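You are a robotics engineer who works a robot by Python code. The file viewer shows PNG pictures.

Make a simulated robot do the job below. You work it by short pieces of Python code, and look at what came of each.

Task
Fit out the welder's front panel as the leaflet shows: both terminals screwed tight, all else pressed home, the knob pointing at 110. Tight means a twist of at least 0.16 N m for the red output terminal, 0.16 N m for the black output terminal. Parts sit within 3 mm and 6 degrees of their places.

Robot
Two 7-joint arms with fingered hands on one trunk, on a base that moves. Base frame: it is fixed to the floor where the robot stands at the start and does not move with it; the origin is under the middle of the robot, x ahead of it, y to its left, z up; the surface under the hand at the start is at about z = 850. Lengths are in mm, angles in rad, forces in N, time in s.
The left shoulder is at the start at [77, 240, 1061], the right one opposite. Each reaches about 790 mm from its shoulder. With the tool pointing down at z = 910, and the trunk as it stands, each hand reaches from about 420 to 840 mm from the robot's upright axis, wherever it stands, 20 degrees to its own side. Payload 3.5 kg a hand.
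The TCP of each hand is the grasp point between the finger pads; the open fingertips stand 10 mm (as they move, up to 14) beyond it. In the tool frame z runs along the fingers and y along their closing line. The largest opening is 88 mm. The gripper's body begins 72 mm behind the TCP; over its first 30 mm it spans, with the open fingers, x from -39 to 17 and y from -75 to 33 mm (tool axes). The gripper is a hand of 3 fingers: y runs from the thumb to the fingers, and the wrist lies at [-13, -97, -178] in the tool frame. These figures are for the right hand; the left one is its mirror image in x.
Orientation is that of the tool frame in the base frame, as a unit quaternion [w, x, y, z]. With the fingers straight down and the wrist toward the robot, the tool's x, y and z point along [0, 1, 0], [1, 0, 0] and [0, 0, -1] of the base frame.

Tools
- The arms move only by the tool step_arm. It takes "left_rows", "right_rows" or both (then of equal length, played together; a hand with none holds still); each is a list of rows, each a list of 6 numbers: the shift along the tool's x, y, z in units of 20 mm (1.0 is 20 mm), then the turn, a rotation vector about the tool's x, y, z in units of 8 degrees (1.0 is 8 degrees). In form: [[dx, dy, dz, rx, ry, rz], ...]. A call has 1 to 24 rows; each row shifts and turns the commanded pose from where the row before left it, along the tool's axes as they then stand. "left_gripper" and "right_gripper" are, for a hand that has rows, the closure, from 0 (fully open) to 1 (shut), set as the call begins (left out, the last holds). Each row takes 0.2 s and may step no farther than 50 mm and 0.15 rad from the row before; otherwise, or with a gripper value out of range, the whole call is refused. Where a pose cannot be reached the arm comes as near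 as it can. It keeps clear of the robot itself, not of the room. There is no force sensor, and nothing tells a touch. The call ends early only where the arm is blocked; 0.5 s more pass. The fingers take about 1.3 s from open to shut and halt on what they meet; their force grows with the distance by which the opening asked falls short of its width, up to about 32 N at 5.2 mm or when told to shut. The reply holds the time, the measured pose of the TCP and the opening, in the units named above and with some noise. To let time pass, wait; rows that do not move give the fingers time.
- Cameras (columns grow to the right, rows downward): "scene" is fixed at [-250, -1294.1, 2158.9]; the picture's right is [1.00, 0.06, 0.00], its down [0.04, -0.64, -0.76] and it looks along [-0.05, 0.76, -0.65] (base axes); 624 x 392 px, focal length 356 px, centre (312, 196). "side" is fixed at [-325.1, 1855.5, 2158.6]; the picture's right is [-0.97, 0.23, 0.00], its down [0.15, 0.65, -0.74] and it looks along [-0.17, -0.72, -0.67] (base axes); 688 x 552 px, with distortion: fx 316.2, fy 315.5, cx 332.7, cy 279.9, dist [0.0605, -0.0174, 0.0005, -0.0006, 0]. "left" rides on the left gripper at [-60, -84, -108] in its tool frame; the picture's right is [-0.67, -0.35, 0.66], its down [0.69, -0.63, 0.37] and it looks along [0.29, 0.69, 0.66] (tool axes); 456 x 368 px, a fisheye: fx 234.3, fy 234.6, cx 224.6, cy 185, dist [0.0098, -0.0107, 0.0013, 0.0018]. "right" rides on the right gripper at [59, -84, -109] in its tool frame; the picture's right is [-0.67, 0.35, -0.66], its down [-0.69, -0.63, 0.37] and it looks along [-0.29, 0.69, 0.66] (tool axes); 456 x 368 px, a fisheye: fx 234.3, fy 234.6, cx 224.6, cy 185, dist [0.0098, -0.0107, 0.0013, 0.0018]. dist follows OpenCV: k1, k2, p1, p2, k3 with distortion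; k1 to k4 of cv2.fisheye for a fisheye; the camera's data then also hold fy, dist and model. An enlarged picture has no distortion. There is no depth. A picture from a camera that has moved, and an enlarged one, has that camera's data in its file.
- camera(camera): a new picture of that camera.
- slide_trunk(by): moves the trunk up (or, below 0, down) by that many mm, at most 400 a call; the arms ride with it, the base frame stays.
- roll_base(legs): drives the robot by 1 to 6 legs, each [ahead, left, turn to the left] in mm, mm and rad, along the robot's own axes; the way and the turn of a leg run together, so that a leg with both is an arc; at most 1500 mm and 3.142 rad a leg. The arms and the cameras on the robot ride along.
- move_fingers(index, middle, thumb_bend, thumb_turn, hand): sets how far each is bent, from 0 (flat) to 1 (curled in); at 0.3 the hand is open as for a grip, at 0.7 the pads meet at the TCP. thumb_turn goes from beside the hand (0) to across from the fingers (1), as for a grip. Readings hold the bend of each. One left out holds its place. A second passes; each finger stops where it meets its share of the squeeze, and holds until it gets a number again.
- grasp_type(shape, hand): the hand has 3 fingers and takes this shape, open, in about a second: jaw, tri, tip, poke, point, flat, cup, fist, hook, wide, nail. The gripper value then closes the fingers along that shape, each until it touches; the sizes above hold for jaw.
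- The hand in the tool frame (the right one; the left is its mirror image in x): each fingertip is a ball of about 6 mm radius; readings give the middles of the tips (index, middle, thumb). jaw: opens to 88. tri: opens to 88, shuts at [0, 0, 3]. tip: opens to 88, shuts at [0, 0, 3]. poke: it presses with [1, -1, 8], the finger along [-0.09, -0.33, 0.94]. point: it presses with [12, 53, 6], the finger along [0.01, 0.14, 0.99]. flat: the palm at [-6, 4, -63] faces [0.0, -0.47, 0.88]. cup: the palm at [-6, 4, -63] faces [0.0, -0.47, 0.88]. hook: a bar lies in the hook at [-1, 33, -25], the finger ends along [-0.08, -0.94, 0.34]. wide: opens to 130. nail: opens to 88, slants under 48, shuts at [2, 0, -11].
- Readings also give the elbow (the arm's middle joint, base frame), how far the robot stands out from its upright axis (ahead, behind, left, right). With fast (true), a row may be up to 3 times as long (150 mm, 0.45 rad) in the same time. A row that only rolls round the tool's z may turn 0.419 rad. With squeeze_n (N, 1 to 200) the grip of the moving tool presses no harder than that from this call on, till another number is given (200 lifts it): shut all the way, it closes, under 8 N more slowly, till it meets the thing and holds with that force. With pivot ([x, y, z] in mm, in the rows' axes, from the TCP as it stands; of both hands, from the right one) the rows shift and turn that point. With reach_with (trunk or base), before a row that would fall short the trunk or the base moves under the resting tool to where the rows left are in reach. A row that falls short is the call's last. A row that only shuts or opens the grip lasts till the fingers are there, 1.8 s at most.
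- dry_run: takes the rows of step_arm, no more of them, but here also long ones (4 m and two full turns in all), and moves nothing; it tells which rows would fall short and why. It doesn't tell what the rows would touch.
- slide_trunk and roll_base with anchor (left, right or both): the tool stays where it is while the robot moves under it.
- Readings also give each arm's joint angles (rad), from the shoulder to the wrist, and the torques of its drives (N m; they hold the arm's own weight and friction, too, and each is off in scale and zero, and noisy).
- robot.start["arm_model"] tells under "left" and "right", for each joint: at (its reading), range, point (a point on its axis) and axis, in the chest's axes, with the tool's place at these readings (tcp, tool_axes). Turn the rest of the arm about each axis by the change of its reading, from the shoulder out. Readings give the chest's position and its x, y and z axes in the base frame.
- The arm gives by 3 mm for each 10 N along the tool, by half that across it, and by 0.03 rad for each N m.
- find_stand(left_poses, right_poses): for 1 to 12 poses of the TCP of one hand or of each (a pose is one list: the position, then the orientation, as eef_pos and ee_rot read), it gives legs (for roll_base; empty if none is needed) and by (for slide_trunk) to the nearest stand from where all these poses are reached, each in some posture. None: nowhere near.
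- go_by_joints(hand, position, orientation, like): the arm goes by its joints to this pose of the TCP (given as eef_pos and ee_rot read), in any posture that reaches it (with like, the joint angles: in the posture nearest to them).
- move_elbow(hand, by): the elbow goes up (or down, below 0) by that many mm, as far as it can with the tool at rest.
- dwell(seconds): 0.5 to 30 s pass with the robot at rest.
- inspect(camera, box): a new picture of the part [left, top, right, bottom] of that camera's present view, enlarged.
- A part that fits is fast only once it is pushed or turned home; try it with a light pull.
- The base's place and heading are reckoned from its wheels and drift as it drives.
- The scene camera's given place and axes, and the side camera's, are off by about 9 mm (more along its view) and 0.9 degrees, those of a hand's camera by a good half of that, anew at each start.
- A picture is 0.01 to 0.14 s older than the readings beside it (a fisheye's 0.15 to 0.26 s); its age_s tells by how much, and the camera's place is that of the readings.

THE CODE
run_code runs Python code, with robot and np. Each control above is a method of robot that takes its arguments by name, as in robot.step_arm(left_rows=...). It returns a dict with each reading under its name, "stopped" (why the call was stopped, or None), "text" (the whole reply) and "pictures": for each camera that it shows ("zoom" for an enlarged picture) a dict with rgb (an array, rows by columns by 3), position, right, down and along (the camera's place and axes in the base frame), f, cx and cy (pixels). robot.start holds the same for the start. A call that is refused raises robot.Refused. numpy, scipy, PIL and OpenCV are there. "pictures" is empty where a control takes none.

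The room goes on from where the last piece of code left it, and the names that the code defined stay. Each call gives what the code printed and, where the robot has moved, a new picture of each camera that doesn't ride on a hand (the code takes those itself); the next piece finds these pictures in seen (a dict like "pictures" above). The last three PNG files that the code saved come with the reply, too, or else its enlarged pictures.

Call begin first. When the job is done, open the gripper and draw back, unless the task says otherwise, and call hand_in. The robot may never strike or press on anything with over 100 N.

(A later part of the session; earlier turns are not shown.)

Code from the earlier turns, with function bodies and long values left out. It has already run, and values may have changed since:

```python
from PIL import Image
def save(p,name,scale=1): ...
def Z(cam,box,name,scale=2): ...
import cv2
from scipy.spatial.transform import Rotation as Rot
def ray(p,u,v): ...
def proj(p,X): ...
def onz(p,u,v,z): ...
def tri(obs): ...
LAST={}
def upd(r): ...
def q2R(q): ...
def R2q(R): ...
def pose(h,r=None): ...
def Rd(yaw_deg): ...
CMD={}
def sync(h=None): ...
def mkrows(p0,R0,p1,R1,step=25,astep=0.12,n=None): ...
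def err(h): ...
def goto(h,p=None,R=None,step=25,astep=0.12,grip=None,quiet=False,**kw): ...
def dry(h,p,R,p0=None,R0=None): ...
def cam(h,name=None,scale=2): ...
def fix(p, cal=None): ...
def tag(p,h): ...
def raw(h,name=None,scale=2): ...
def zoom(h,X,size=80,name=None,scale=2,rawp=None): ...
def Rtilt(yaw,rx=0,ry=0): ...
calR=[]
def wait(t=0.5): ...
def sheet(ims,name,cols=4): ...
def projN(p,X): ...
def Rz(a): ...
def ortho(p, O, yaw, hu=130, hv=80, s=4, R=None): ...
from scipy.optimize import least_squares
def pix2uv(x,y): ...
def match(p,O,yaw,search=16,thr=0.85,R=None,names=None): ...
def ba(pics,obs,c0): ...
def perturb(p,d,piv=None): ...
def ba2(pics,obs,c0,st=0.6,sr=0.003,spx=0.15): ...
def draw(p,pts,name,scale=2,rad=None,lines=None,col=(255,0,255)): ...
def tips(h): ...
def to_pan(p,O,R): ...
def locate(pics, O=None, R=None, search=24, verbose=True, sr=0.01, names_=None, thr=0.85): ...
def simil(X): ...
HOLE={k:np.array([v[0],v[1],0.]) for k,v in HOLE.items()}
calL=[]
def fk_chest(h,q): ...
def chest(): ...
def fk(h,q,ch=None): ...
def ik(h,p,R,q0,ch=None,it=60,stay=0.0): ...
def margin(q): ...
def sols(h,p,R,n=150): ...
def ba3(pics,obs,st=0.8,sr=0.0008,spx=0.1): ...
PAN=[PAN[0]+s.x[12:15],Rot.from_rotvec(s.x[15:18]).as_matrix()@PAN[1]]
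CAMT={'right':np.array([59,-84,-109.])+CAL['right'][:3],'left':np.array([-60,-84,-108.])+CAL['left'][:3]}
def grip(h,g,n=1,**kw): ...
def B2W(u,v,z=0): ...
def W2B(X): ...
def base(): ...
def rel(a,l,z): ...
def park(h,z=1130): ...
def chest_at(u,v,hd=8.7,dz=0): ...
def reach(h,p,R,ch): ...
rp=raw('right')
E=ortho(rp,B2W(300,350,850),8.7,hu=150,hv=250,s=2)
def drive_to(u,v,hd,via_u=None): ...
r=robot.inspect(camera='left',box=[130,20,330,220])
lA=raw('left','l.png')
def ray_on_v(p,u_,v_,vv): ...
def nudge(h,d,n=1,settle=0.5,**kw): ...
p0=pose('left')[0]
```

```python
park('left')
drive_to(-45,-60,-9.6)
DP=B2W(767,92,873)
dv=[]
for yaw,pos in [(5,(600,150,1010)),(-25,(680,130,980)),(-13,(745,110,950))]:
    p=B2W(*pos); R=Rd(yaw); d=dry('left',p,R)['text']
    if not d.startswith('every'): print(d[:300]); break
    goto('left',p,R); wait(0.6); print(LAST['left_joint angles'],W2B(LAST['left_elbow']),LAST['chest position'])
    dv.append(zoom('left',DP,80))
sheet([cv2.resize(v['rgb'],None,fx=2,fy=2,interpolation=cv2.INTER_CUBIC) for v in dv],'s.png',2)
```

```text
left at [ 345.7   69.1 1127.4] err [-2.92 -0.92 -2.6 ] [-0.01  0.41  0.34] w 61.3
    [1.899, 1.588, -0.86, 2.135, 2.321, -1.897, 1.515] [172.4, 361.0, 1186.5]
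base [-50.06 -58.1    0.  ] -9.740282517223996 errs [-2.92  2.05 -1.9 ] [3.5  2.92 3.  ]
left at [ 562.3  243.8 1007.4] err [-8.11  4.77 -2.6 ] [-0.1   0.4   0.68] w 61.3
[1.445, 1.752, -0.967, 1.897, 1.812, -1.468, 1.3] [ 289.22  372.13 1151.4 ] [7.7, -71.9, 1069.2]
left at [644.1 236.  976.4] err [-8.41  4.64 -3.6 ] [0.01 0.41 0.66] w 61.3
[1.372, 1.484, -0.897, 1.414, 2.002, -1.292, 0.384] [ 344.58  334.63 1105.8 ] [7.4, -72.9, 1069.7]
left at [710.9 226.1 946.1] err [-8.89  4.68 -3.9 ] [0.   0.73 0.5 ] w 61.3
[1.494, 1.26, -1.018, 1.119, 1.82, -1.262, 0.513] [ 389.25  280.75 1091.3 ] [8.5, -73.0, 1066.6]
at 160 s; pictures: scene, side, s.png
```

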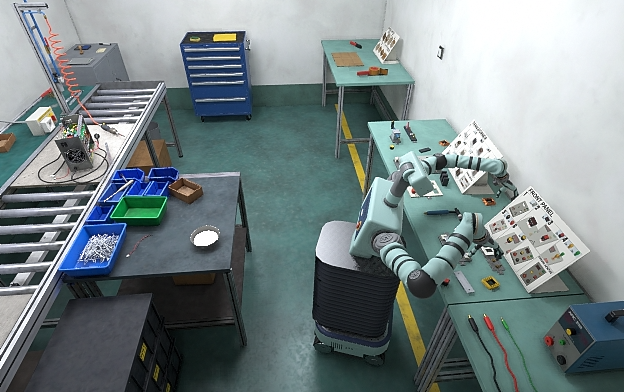

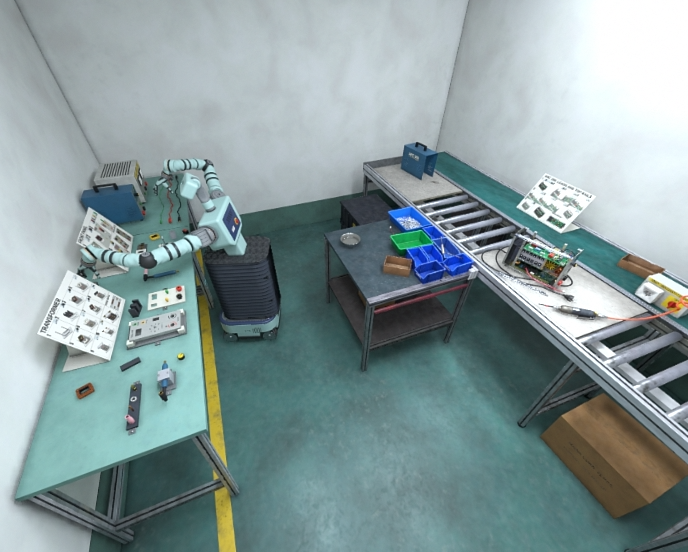

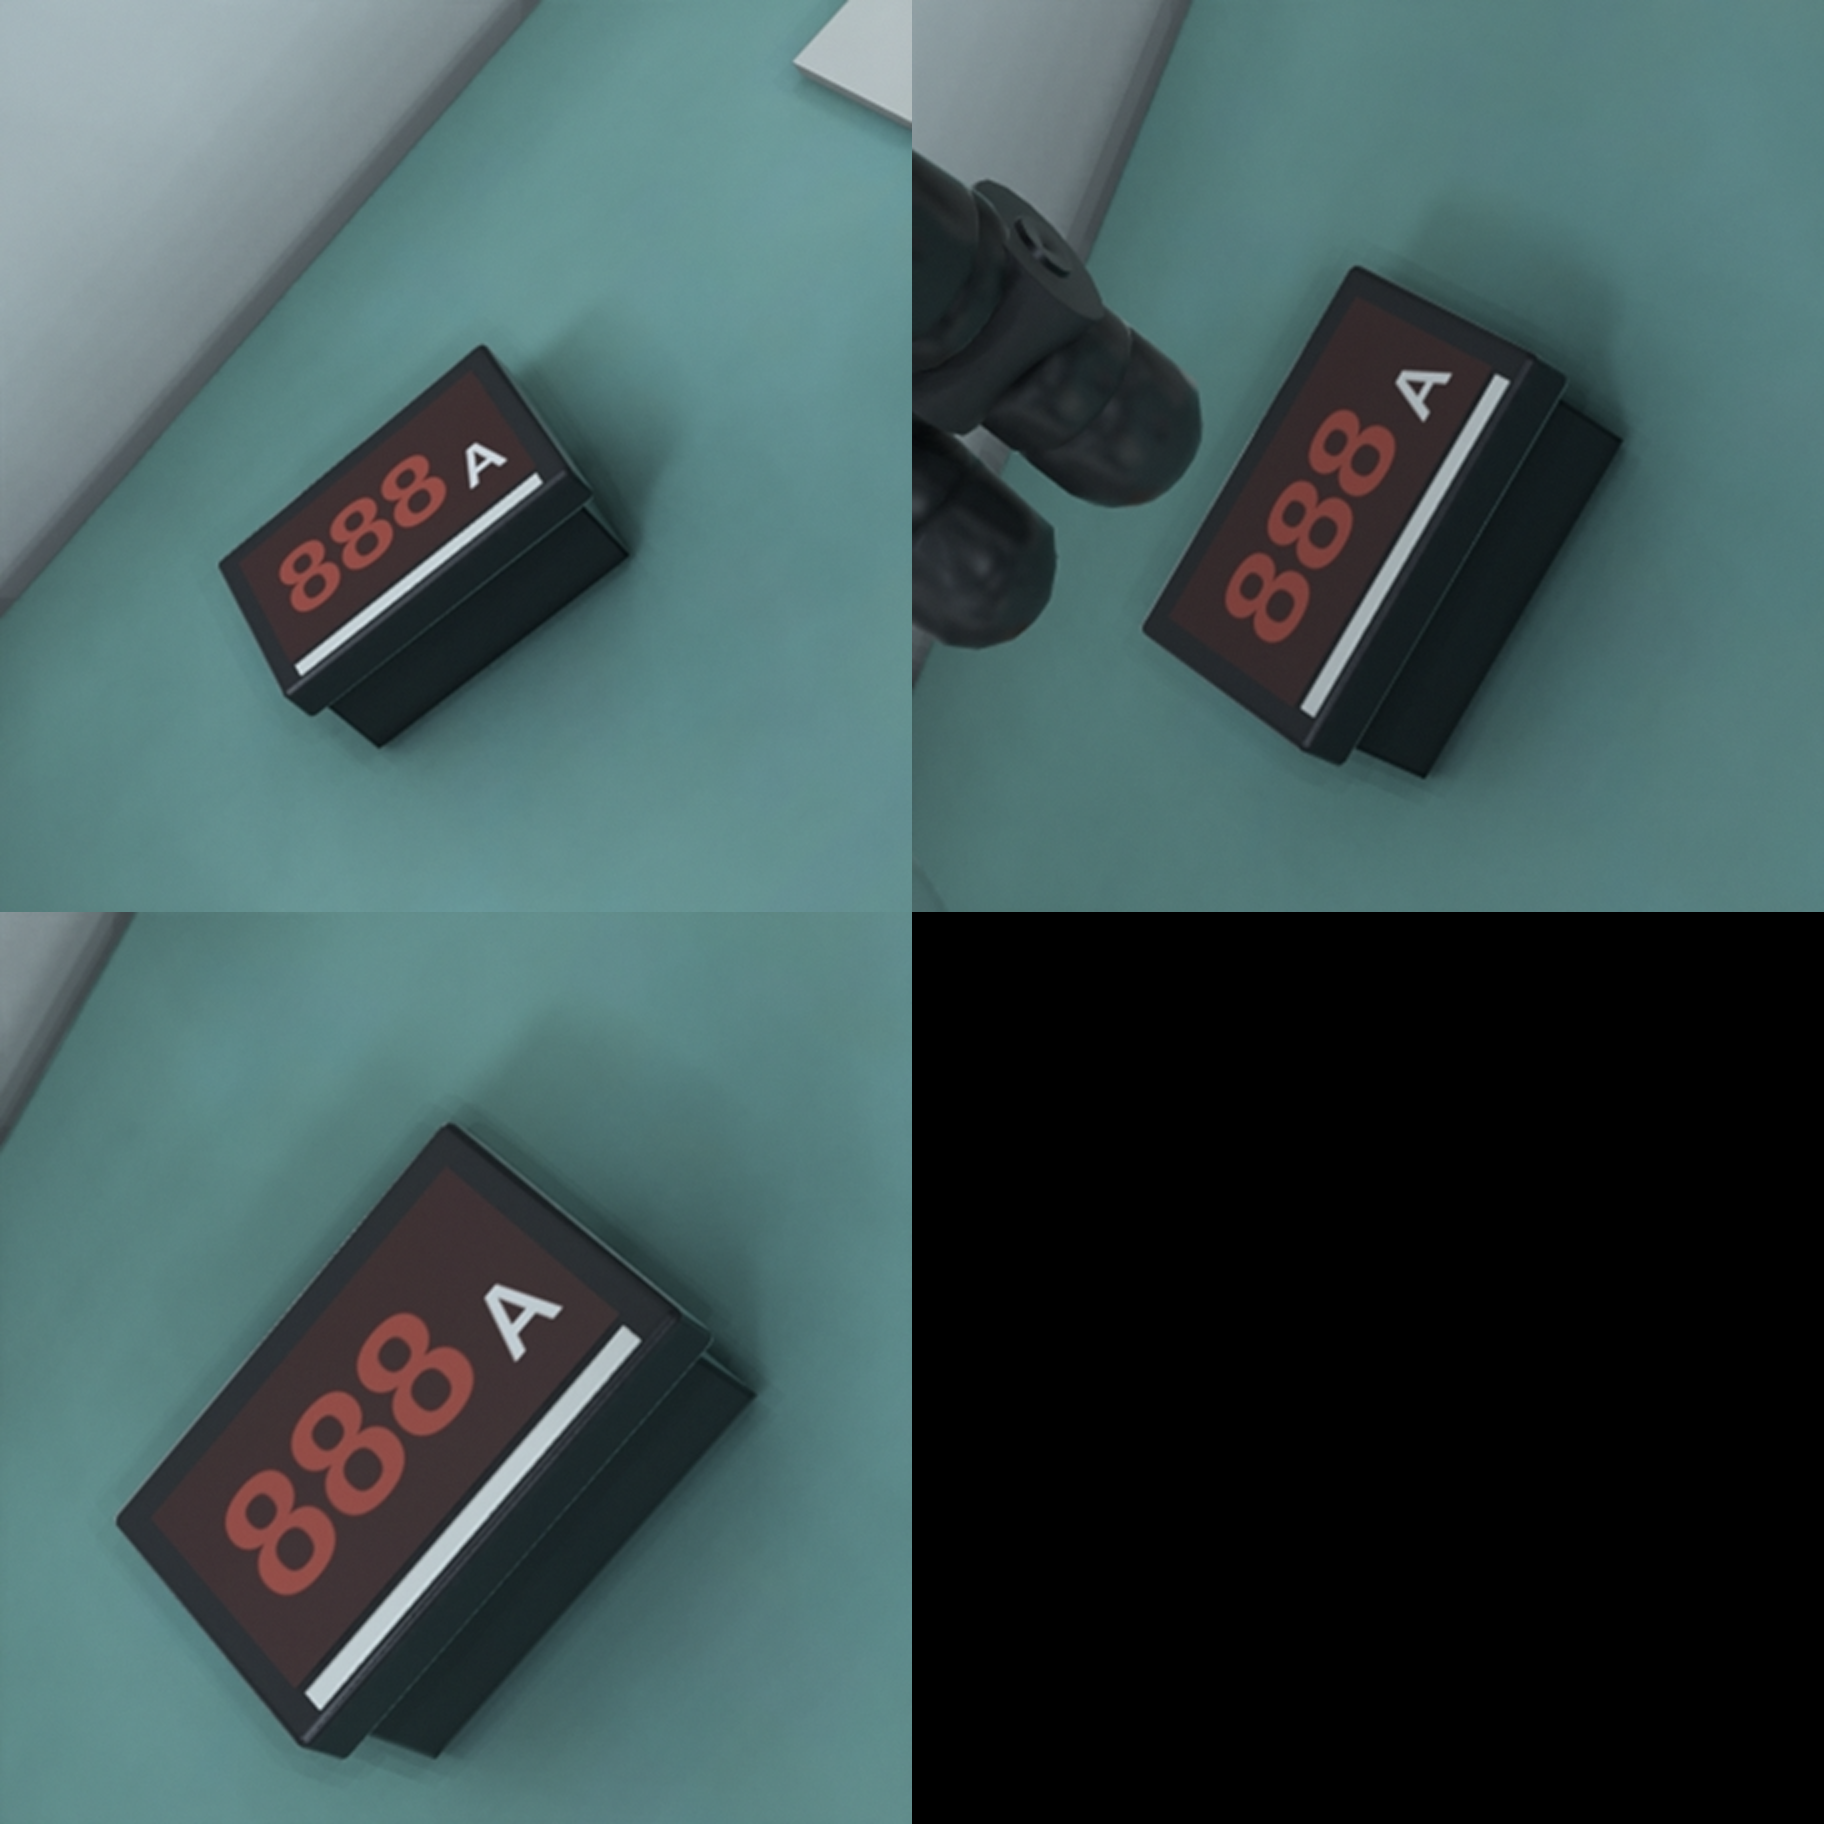

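```python
def px(x,y,ox=0,oy=0,sc=2): return np.array([(x-ox+0.5)/sc-0.5,(y-oy+0.5)/sc-0.5])
def boxpts(W,D,H,w,d,h):
    # part frame: origin at the middle of the underside of the bezel, x = panel +u, y = panel +v
    return {'fl':(D/2,W/2,H),'fr':(D/2,-W/2,H),'nr':(-D/2,-W/2,H),'nl':(-D/2,W/2,H),'bnl':(-D/2,W/2,0),'bnr':(-D/2,-W/2,0),'bfl':(D/2,W/2,0),'bfr':(D/2,-W/2,0),
            'Bnl':(-d/2,w/2,-h),'Bnr':(-d/2,-w/2,-h),'Bfl':(d/2,w/2,-h),'Bfr':(d/2,-w/2,-h)}
ks=['fl','fr','nr','nl','bnl','bnr','Bnl','Bnr']
o1=dict(zip(ks,[px(*a) for a in [(218,565),(483,344),(565,473),(287,694),(311,716),(592,497),(379,748),(630,555)]]))
o2=dict(zip(ks,[px(*a,912,0) for a in [(1142,629),(1355,264),(1535,356),(1304,750),(1341,766),(1567,379),(1424,779),(1624,440)]]))
o3=dict(zip(ks,[px(*a,0,912) for a in [(115,1522),(448,1122),(682,1313),(302,1746),(346,1759),(712,1337),(436,1759),(757,1394)]]))
def fitbox(pics,obs,x0,zb=850):
    def res(x):
        M=boxpts(*x[4:10]); out=[]
        for i,(p,o) in enumerate(zip(pics,obs)):
            d=x[10+3*i:13+3*i]
            X=np.array([M[k] for k in o])@Rz(x[3]).T+x[:3]+d
            out+=[(projN(p,X)-np.array(list(o.values()))).ravel()/0.7,d/0.7]
        out.append([(x[2]-x[9]-zb)/1.0])
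        return np.concatenate(out)
    s=least_squares(res,np.r_[x0,np.zeros(3*len(pics))]); print('rms',np.sqrt(np.mean(s.fun**2)),'sig',np.sqrt(np.diag(np.linalg.inv(s.jac.T@s.jac)))[:10]); return s.x
x=fitbox(dv,[o1,o2,o3],np.r_[DP,-13,50,30,6,45,26,18]); print(x[:4],x[4:10],x[10:])
dispfit=x.copy()
def go(h,p=None,R=None,**kw):
    sync(h); return goto(h,p,R,**kw)
```

```text
rms 0.7042423349743941 sig [0.87 0.41 0.9  0.08 0.22 0.17 0.14 0.22 0.57 0.39]
[742.38 214.06 868.06  -3.17] [49.13 30.04  6.86 45.15 25.51 17.1 ] [ 0.58  0.11 -0.21 -0.04 -0.73  0.32 -0.54  0.63  0.36]
at 160 s; pictures: none, as the robot has not moved
```

```python
DD=(49.1,30.0,6.9,45.0,25.8,17.0)
def boxlines(dims,O,R):
    M={k:np.array(v)@R.T+O for k,v in boxpts(*dims).items()}
    W,D,H,w,d,h=dims
    top=lambda k:M[k]+R[:,2]*h
    return [[M[k] for k in ('fl','fr','nr','nl','fl')],[M[k] for k in ('bfl','bfr','bnr','bnl','bfl')],[M[k] for k in ('Bfl','Bfr','Bnr','Bnl','Bfl')]]+[[M[k],M['b'+k]] for k in ('fl','fr','nr','nl')]+[[M['B'+k],top('B'+k)] for k in ('fl','fr','nr','nl')]
Od=dispfit[:3].copy(); yd=dispfit[3]
Rg=Rd(yd); G=Od+[0,0,3.8]-Rg@np.array([1.2,0,3.2])
print(G)
go('left',G+[0,0,30],Rg,grip=0.45); wait(0.8)
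go('left',G+[0,0,22],Rg); wait(0.6)
z=zoom('left',Od,110); draw(z,tips('left'),'z1.png',rad=6,lines=boxlines(DD,Od,Rz(yd)))
print(LAST['left_fingertips'])
```

```text
[742.31 212.86 875.06]
left at [744.8 214.9 906. ] err [2.49 2.04 0.94] [-0.01 -0.32  0.25] w 44.0
left at [741.7 211.8 896.3] err [-0.61 -1.06 -0.76] [ 0.17  0.16 -0.24] w 48.5
[[-5.5, 29.8, 2.9], [9.2, 29.8, 2.7], [0.4, -30.7, 3.4]]
at 164 s; pictures: scene, side, z1.png
```

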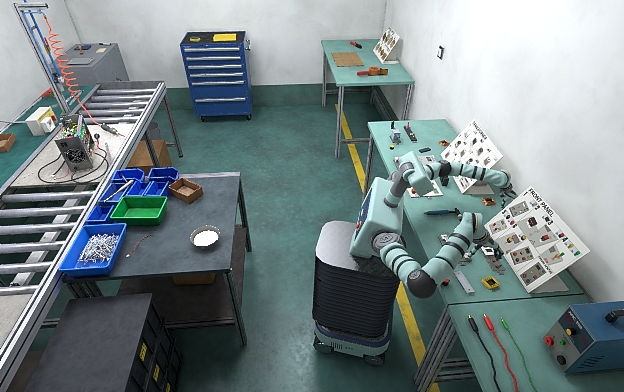

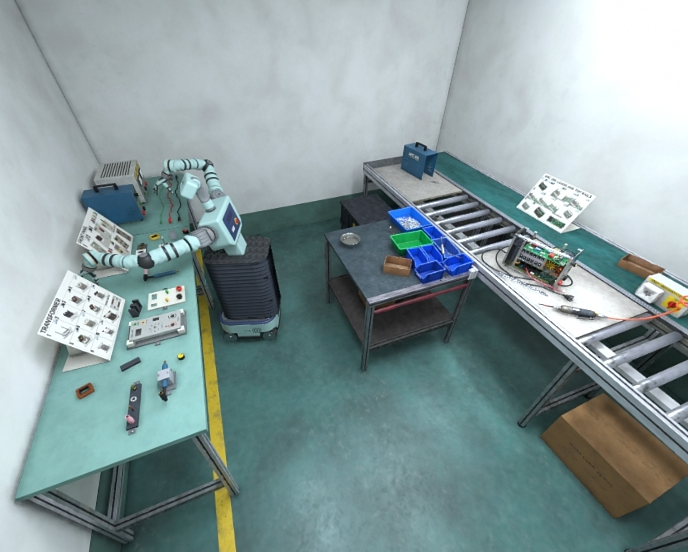

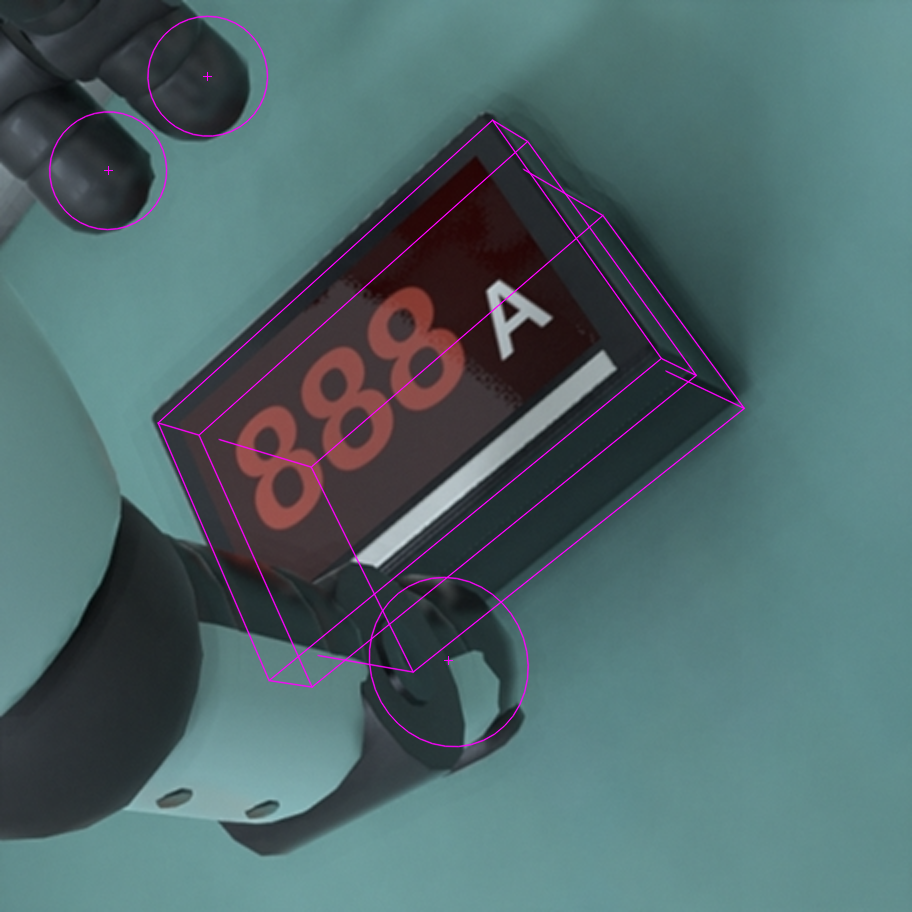

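```python
go('left',G,Rg,step=8); wait(0.6); print(pose('left')[0]-G)
z=zoom('left',Od,110); draw(z,tips('left'),'z1.png',rad=6,lines=boxlines(DD,Od,Rz(yd)))
print(LAST['left_fingertips'],LAST['left_joint torques'])
```

```text
left at [743.7 211.6 875.6] err [ 1.39 -1.26  0.54] [-0.33 -0.32  0.17] w 48.5
[ 1.39 -1.46  0.74]
[[-5.5, 29.8, 2.9], [9.2, 29.8, 2.7], [0.4, -30.7, 3.4]] [13.45, 7.03, 5.28, 0.41, -0.12, 0.31, -0.05]
at 165 s; pictures: scene, side, z1.png
```

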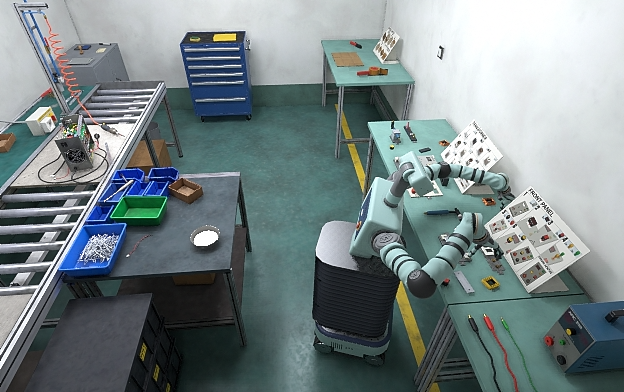

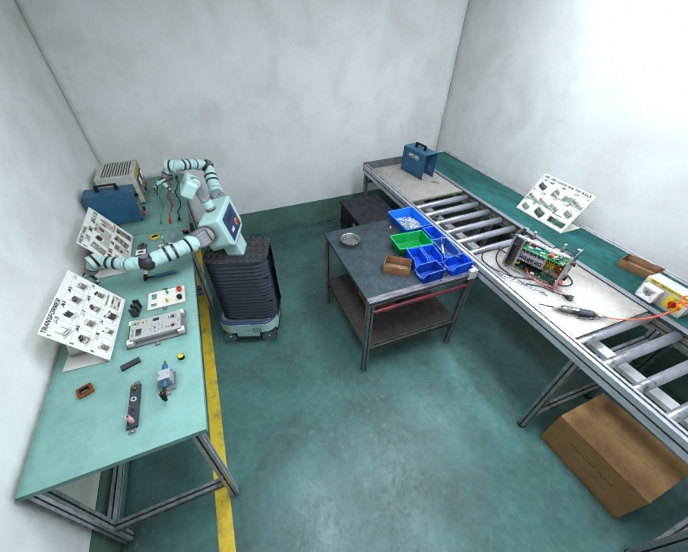

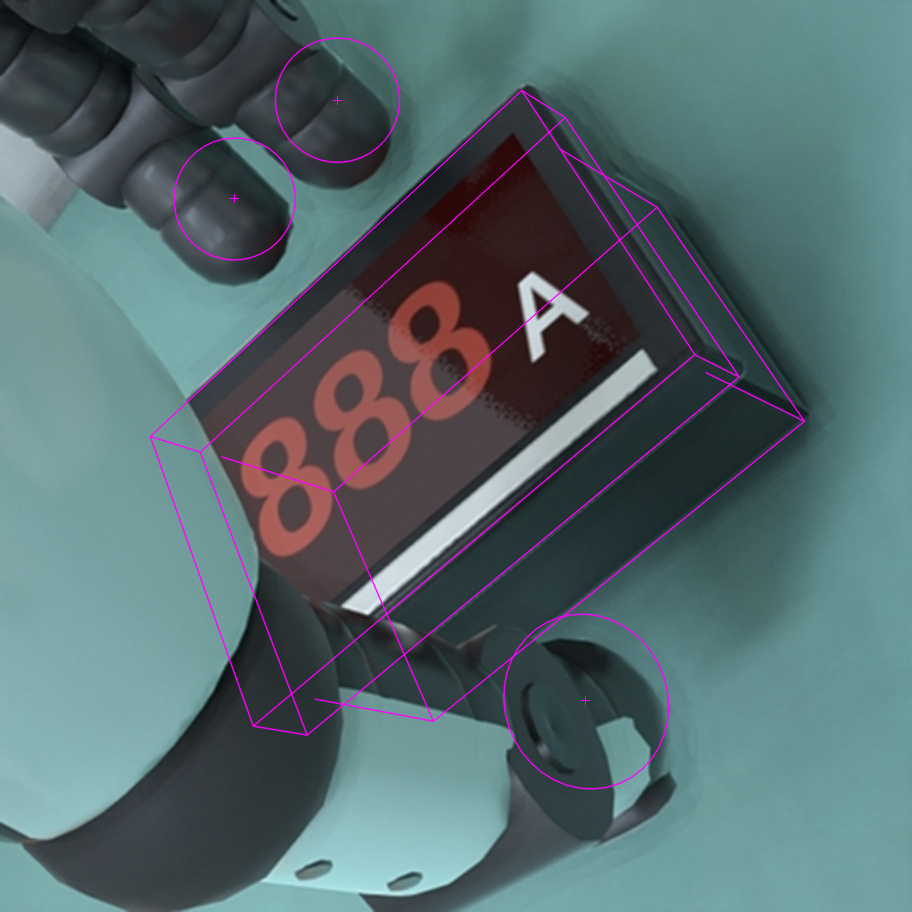

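```python
NOM={}
for h,L in (('left',calL),('right',calR)):
    c=np.array([z['Rt'].T@(z['position0']-z['pt']) for z in L]); A=[z['Rt'].T@np.column_stack([z['right0'],z['down0'],z['along0']]) for z in L]
    Rm=Rot.from_matrix(np.array(A)).mean().as_matrix(); print(h,c.mean(0),c.std(0),np.degrees(np.std([Rot.from_matrix(a@Rm.T).as_rotvec() for a in A],0)))
    NOM[h]=(np.median(c,0),Rm)
def toolpose(p):
    c,Rm=NOM[p['hand']]; A=Rot.from_matrix(np.column_stack([p['right0'],p['down0'],p['along0']])).as_matrix()
    Rt=A@Rm.T; return p['position0']-Rt@c,Rt
def tipsz(p):
    t,R=toolpose(p); return np.array(LAST[p['hand']+'_fingertips'])@R.T+t
print(toolpose(z)[0]-G)
wait(0.5); print(pose('left')[0]-G); z=zoom('left',Od,110); print(toolpose(z)[0]-G)
im0=draw(z,tipsz(z),None,rad=6,lines=boxlines(DD,Od,Rz(yd)))
grip('left',1.0,squeeze_n=20); wait(0.8)
print(LAST['left_width'],LAST['left_fingertips'],pose('left')[0]-G)
z=zoom('left',Od,110); sheet([im0,draw(z,tipsz(z),None,rad=6,lines=boxlines(DD,Od,Rz(yd)))],'s.png',2)
```

```text
left [ -59.15  -85.16 -107.48] [0.78 1.04 0.85] [0.06 0.07 0.08]
right [  60.72  -83.88 -109.67] [0.61 1.24 0.92] [0.04 0.07 0.04]
[ 0.77  0.54 -0.18]
[ 1.39 -1.46  0.74]
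[ 0.77  0.53 -0.18]
22.8 [[-4.4, 18.1, 2.4], [7.9, 18.4, 3.0], [0.7, -20.3, 2.8]] [ 1.39 -1.46  0.74]
at 168 s; pictures: scene, side, s.png
```

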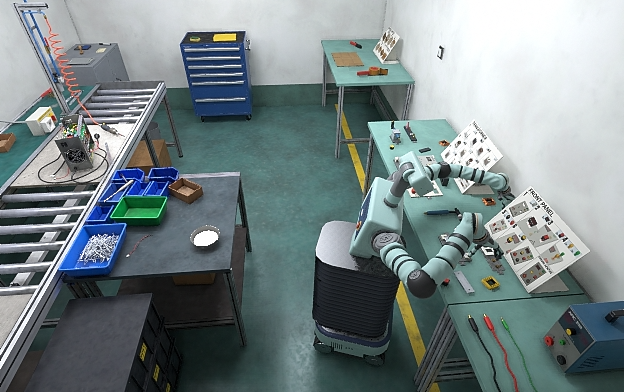

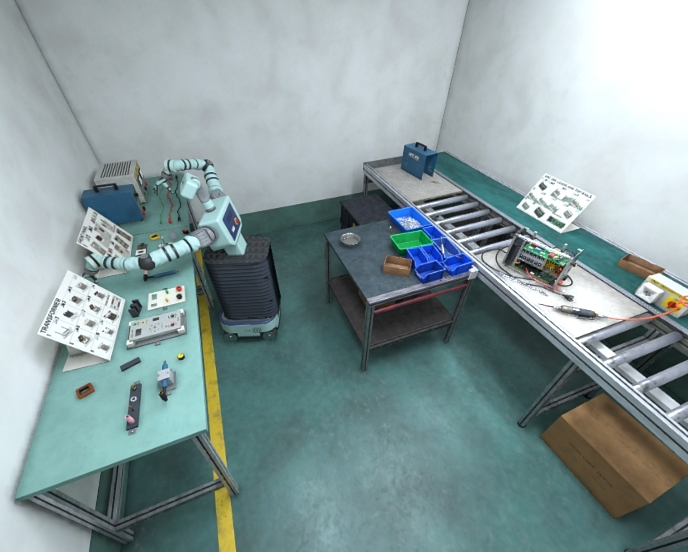

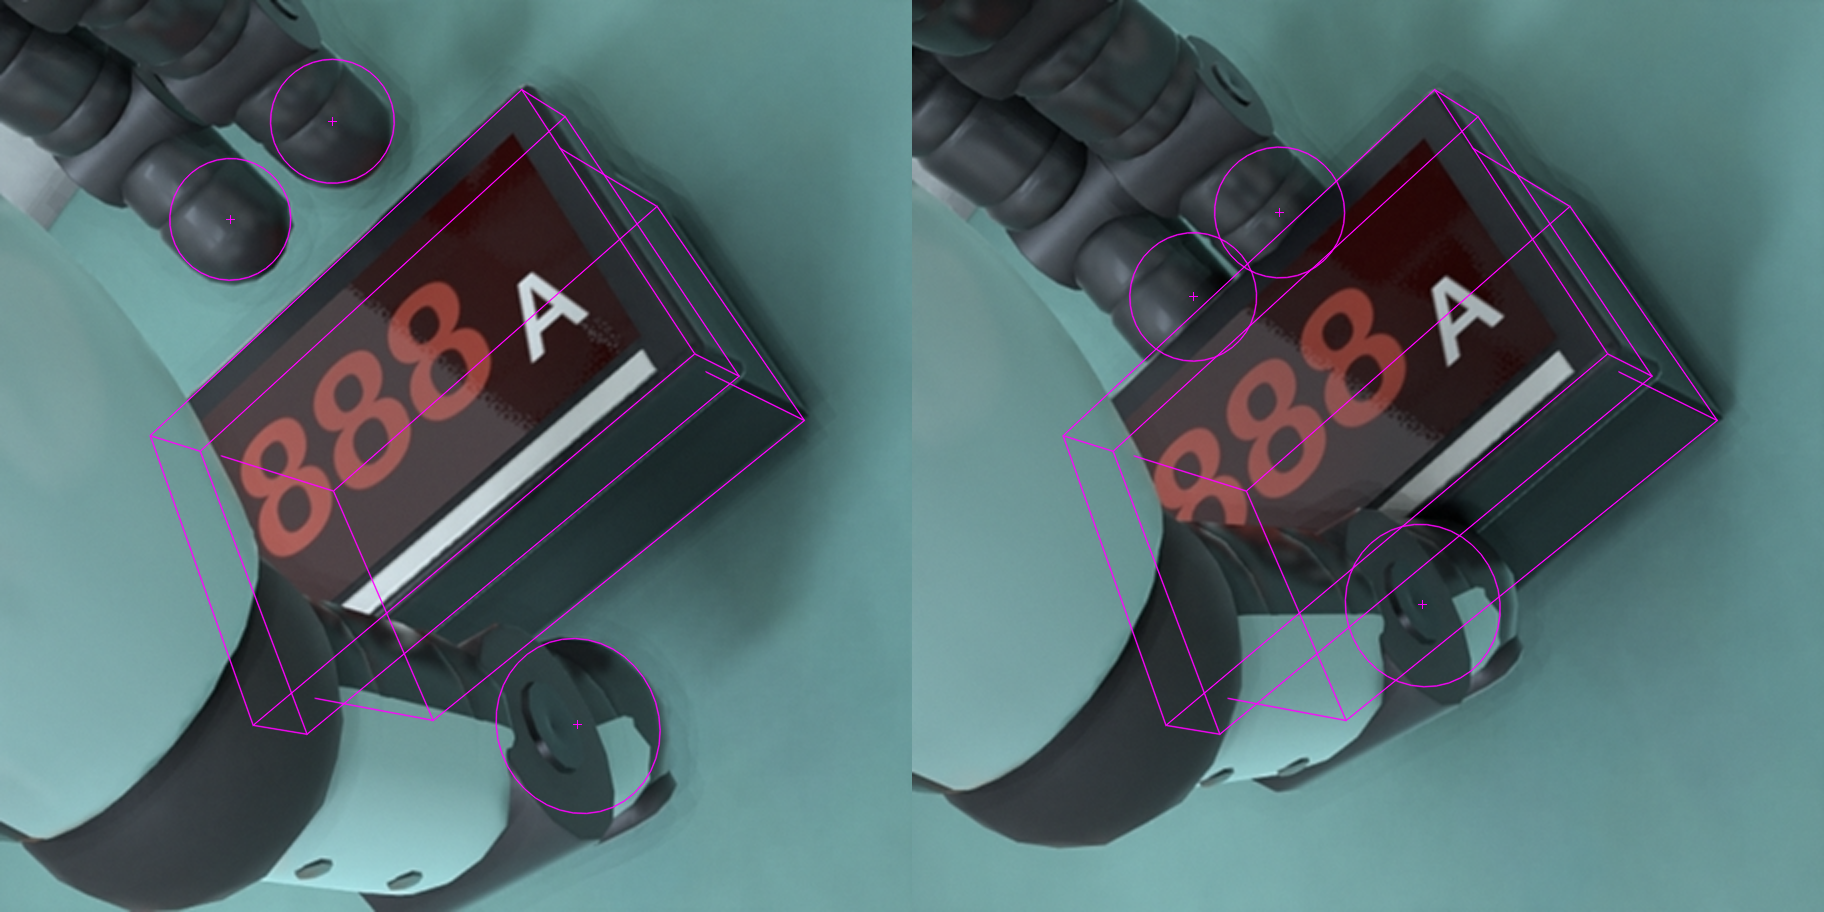

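```python
def zbox(h,box):
    return tag(robot.inspect(camera=h,box=[float(b) for b in box])['pictures']['zoom'],h)
def boxat(h,t,size):
    # box in the raw picture round a point given in the tool frame
    rp=raw(h); pt,Rt=toolpose(rp); u,v=proj(rp,pt+Rt@np.array(t,float)); s=size/2
    return [round(u-s),round(v-s),round(u+s),round(v+s)]
BX=boxat('left',[0,0,8],110); print(BX)
za=zbox('left',BX)
go('left',pose('left')[0]+[0,0,20],Rg,step=5); wait(0.5)
zb=zbox('left',BX)
go('left',pose('left')[0]+[0,0,70],Rg,step=15); wait(0.5)
zc=zbox('left',BX); print(LAST['left_width'],LAST['left_fingertips'])
up=lambda z,s=2: cv2.resize(z['rgb'],None,fx=s,fy=s,interpolation=cv2.INTER_CUBIC)
sheet([up(za,1.4),up(zb,1.4),up(zc,1.4)],'s.png',3)
```

```text
[189, 182, 299, 292]
left at [742.4 211.7 894.8] err [-1.3  0.3 -1. ] [0.09 0.24 0.17] w 22.8
left at [742.  211.6 965.6] err [-0.4 -0.4  1. ] [0.   0.   0.17] w 21.9
21.9 [[-6.1, 18.1, 3.0], [10.5, 18.1, 2.6], [0.2, -18.8, 1.9]]
at 172 s; pictures: scene, side, s.png
```

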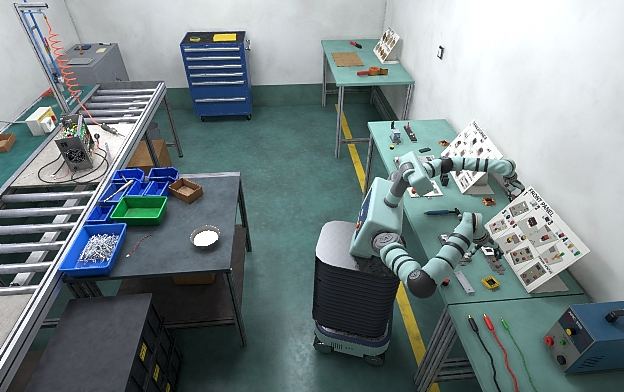

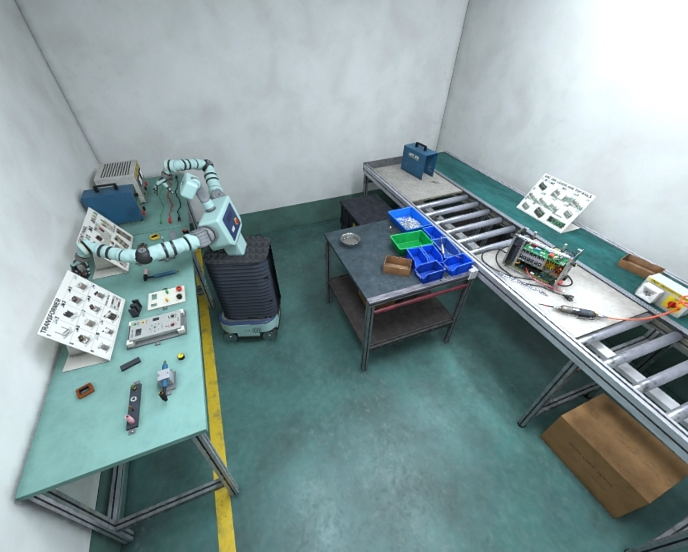

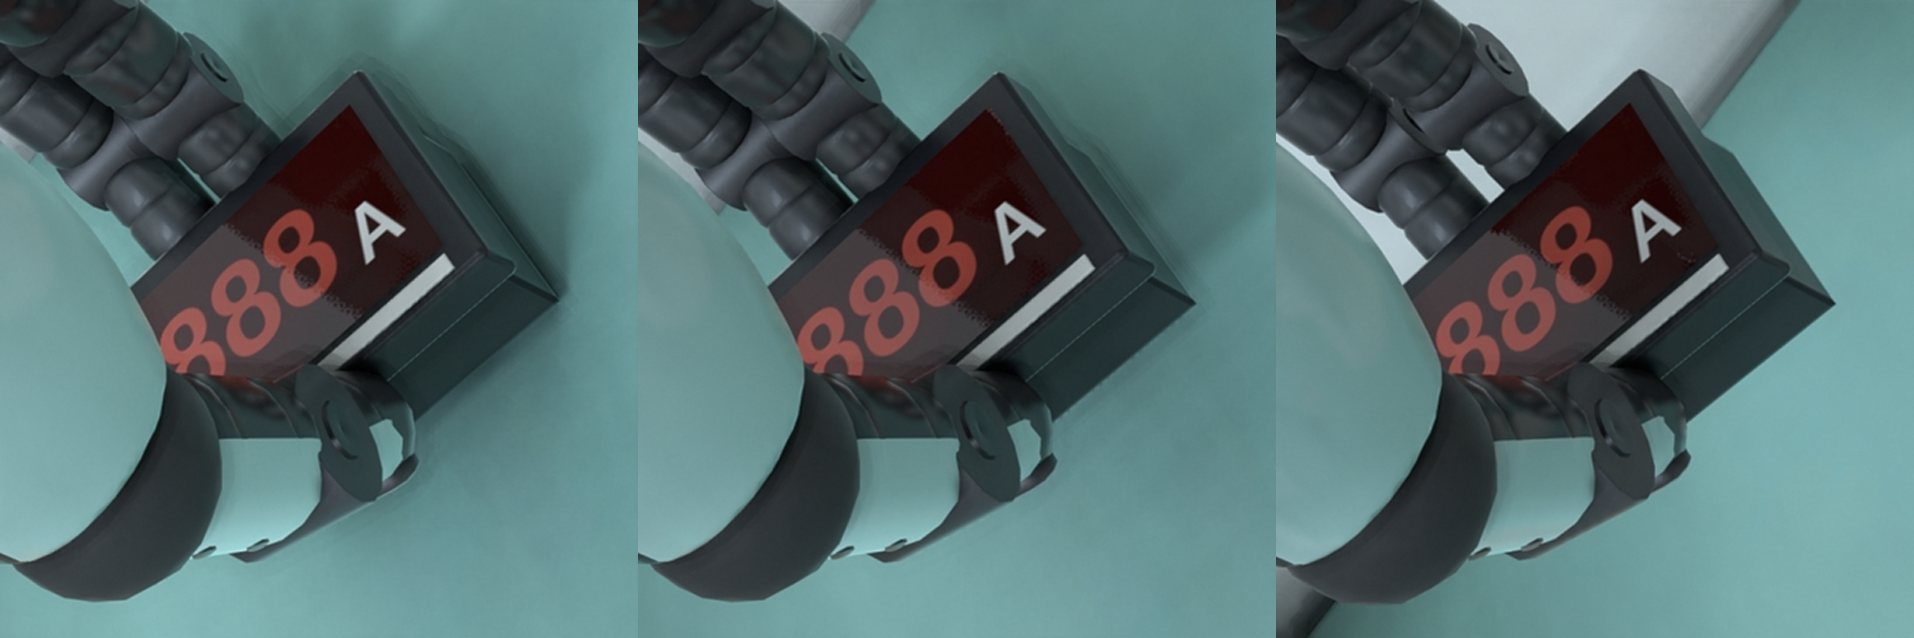

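```python
go('left',B2W(620,140,1030),Rd(-5),step=25)
go('left',rel(450,230,1080),Rd(base()[1]-5),step=30)
zd=zbox('left',BX); print(LAST['left_width'],LAST['left_fingertips'])
sync()
drive_to(-160,370,8.7,via_u=-165)
ze=zbox('left',BX); print(LAST['left_width'],LAST['left_fingertips'])
sheet([up(zc,1.4),up(zd,1.4),up(ze,1.4)],'s.png',3)
```

```text
left at [ 593.7  233.  1027.6] err [ 2.01  0.83 -2.4 ] [ 0.08 -0.08 -0.35] w 21.9
left at [ 440.3   86.9 1084. ] err [-1.43  1.35  4.  ] [-0.05  0.25 -0.05] w 21.9
21.9 [[-6.1, 18.1, 3.0], [10.5, 18.1, 2.6], [0.2, -18.8, 1.9]]
base [-152.61  359.32    0.  ] 9.224620501606255 errs [-0.62 -2.17  0.6 ] [-4.68 -4.47  0.4 ]
21.9 [[-6.0, 17.2, 2.3], [9.9, 17.7, 3.1], [2.4, -20.2, 1.6]]
at 182 s; pictures: scene, side, s.png
```

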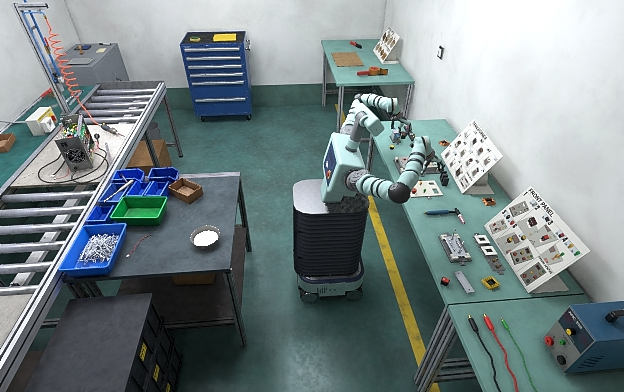

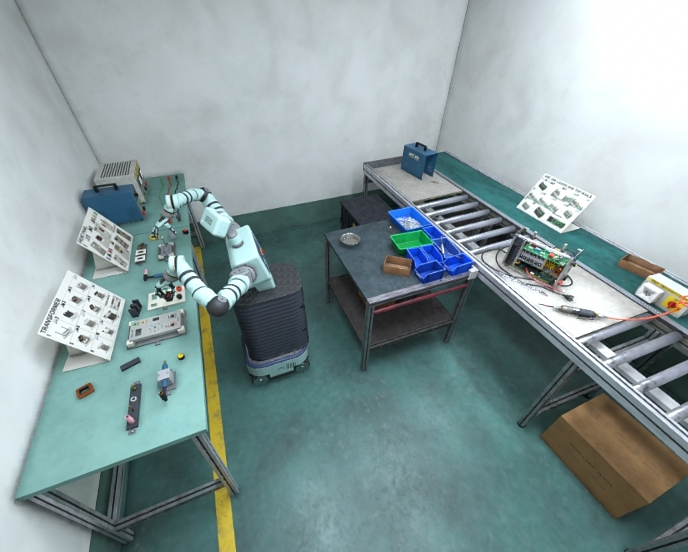

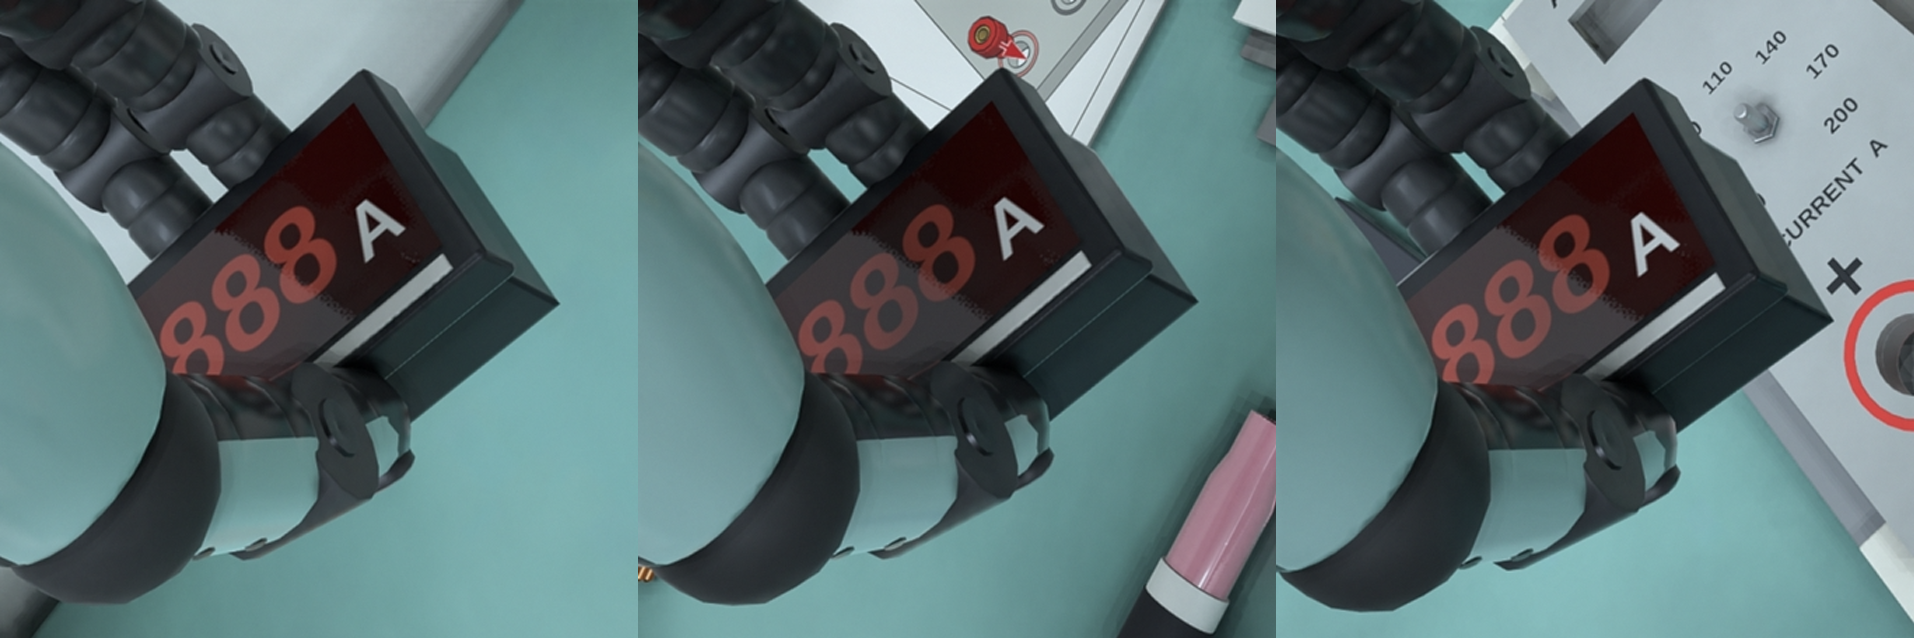

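```python
def P2W(X): return PAN[0]+PAN[1]@np.array(X,float)
def pyaw(): return np.degrees(np.arctan2(PAN[1][1,0],PAN[1][0,0]))
def obs_pose(T,off=(-60,-255,140),yaw=68,tilt=-20):
    R=Rtilt(pyaw()+yaw,tilt,0); c=np.array(T)+Rz(pyaw())@np.array(off,float); return c-R@CAMT['right'],R
T=P2W(HOLE['disp']+[0,0,15])
p,R=obs_pose(T); print(W2B(p),dry('right',p+[0,0,60],R)['text'])
go('right',p+[0,0,60],R,grip=0.8); wait(0.6); print(LAST['right_joint angles'],W2B(LAST['right_elbow']))
z=zoom('right',P2W([0,0,0]),190,'z1.png')
L=locate(z,search=100)
```

```text
[538.67 417.2  976.8 ] every row is in reach
right fingertips at the last pose, as now bent (base frame): [[475.0, 533.0, 1052.0], [489.0, 531.0, 1051.0], [458.0, 441.0, 1019.0]]
right at [ 468.6  494.9 1038.1] err [-0.77  1.02  1.3 ] [-0.05 -0.    0.11] w 17.1
[1.819, 0.508, -0.977, 0.815, 2.222, -1.131, -0.304] [ 255.    118.09 1106.7 ]
marks 10 rms 1.06 O [325.43 629.09 890.32] rot [ 0.05 -0.07  9.48]
at 187 s; pictures: scene, side, z1.png
```

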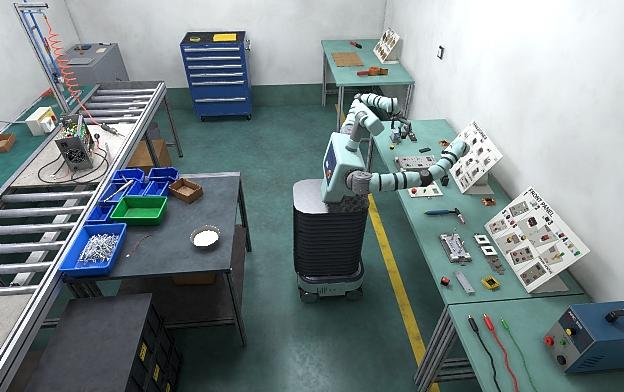

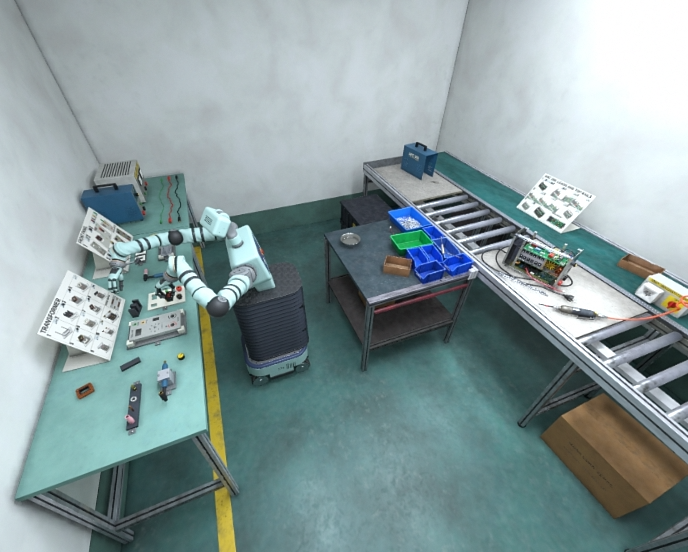

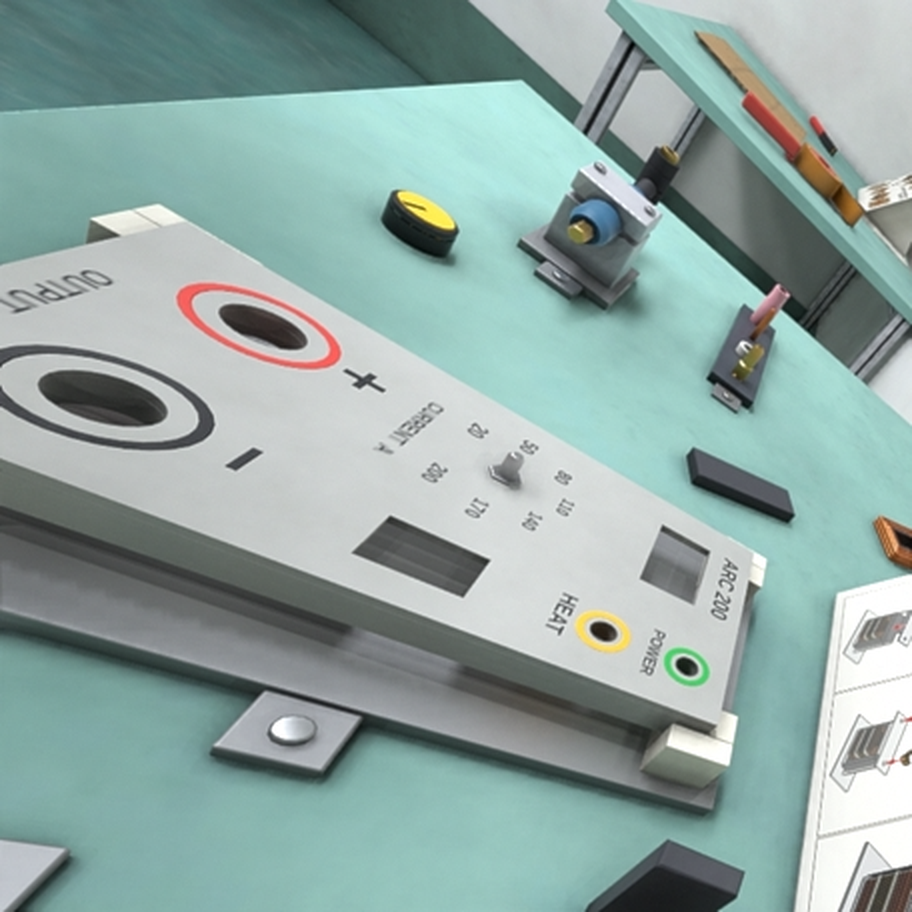

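```python
PAN=[L[0].copy(),L[1].copy()]
T=P2W(HOLE['disp']+[0,0,15]); p,R=obs_pose(T); go('right',p+[0,0,15],R)
Rg=Rd(pyaw())
go('left',P2W(HOLE['disp']+[0,0,90]),Rg,step=25)
go('left',P2W(HOLE['disp']+[0,0,44]),Rg,step=12); wait(0.8); print(LAST['left_joint angles'],LAST['left_width'],LAST['left_fingertips'])
LOC={}
def snap(h,X,size=80,marks=((0,0,0),),msize=150,verbose=True,search=24):
    # X in the panel frame; returns the tight picture with its camera in the panel frame
    rp=raw(h); ws=[zoom(h,P2W(m),msize,rawp=rp) for m in marks]; z=zoom(h,P2W(X),size,rawp=rp)
    L=locate(ws+[z],search=search,verbose=verbose,sr=0.002,thr=0.8)
    q=to_pan(z,*L); t,Rt=toolpose(z); q['tool']=(L[1].T@(t-L[0]),L[1].T@Rt); q['L']=L; q['ws']=ws
    return q
qL=snap('left',HOLE['disp']+[0,0,25],120,marks=[(20,-10,0),(-40,0,0)])
qR=snap('right',HOLE['disp']+[0,0,25],70,marks=[(50,0,0),(-30,0,0)],msize=100)
print(qL['tool'][0],qR['position'])
sheet([up(qL),up(qR)],'s.png',2); sheet([w['rgb'] for w in qL['ws']+qR['ws']],'w.png',4)
```

```text
right at [464.2 504.8 989.9] err [ 1.57 -1.6  -2.  ] [-0.2  -0.18 -0.22] w 17.1
left at [397.9 661.2 982.2] err [-0.74 -2.35  1.76] [-0.07 -0.09 -0.15] w 22.3
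left at [399.3 664.9 932.1] err [ 0.61  1.31 -2.34] [-0.07 -0.09 -0.15] w 22.3
[1.527, 1.148, -1.066, 1.632, 1.534, -1.457, 1.312] 22.3 [[-5.6, 17.0, 2.9], [8.5, 16.7, 3.2], [-0.3, -19.7, 3.5]]
marks 23 rms 0.67 O [324.94 627.15 889.65] rot [ 0.11 -0.36  9.48]
marks 26 rms 1.61 O [326.12 626.5  890.53] rot [ 0.05 -0.13  9.49]
[80.3  25.48 42.58] [  19.78 -230.79  169.92]
at 193 s; pictures: scene, side, s.png, w.png
```

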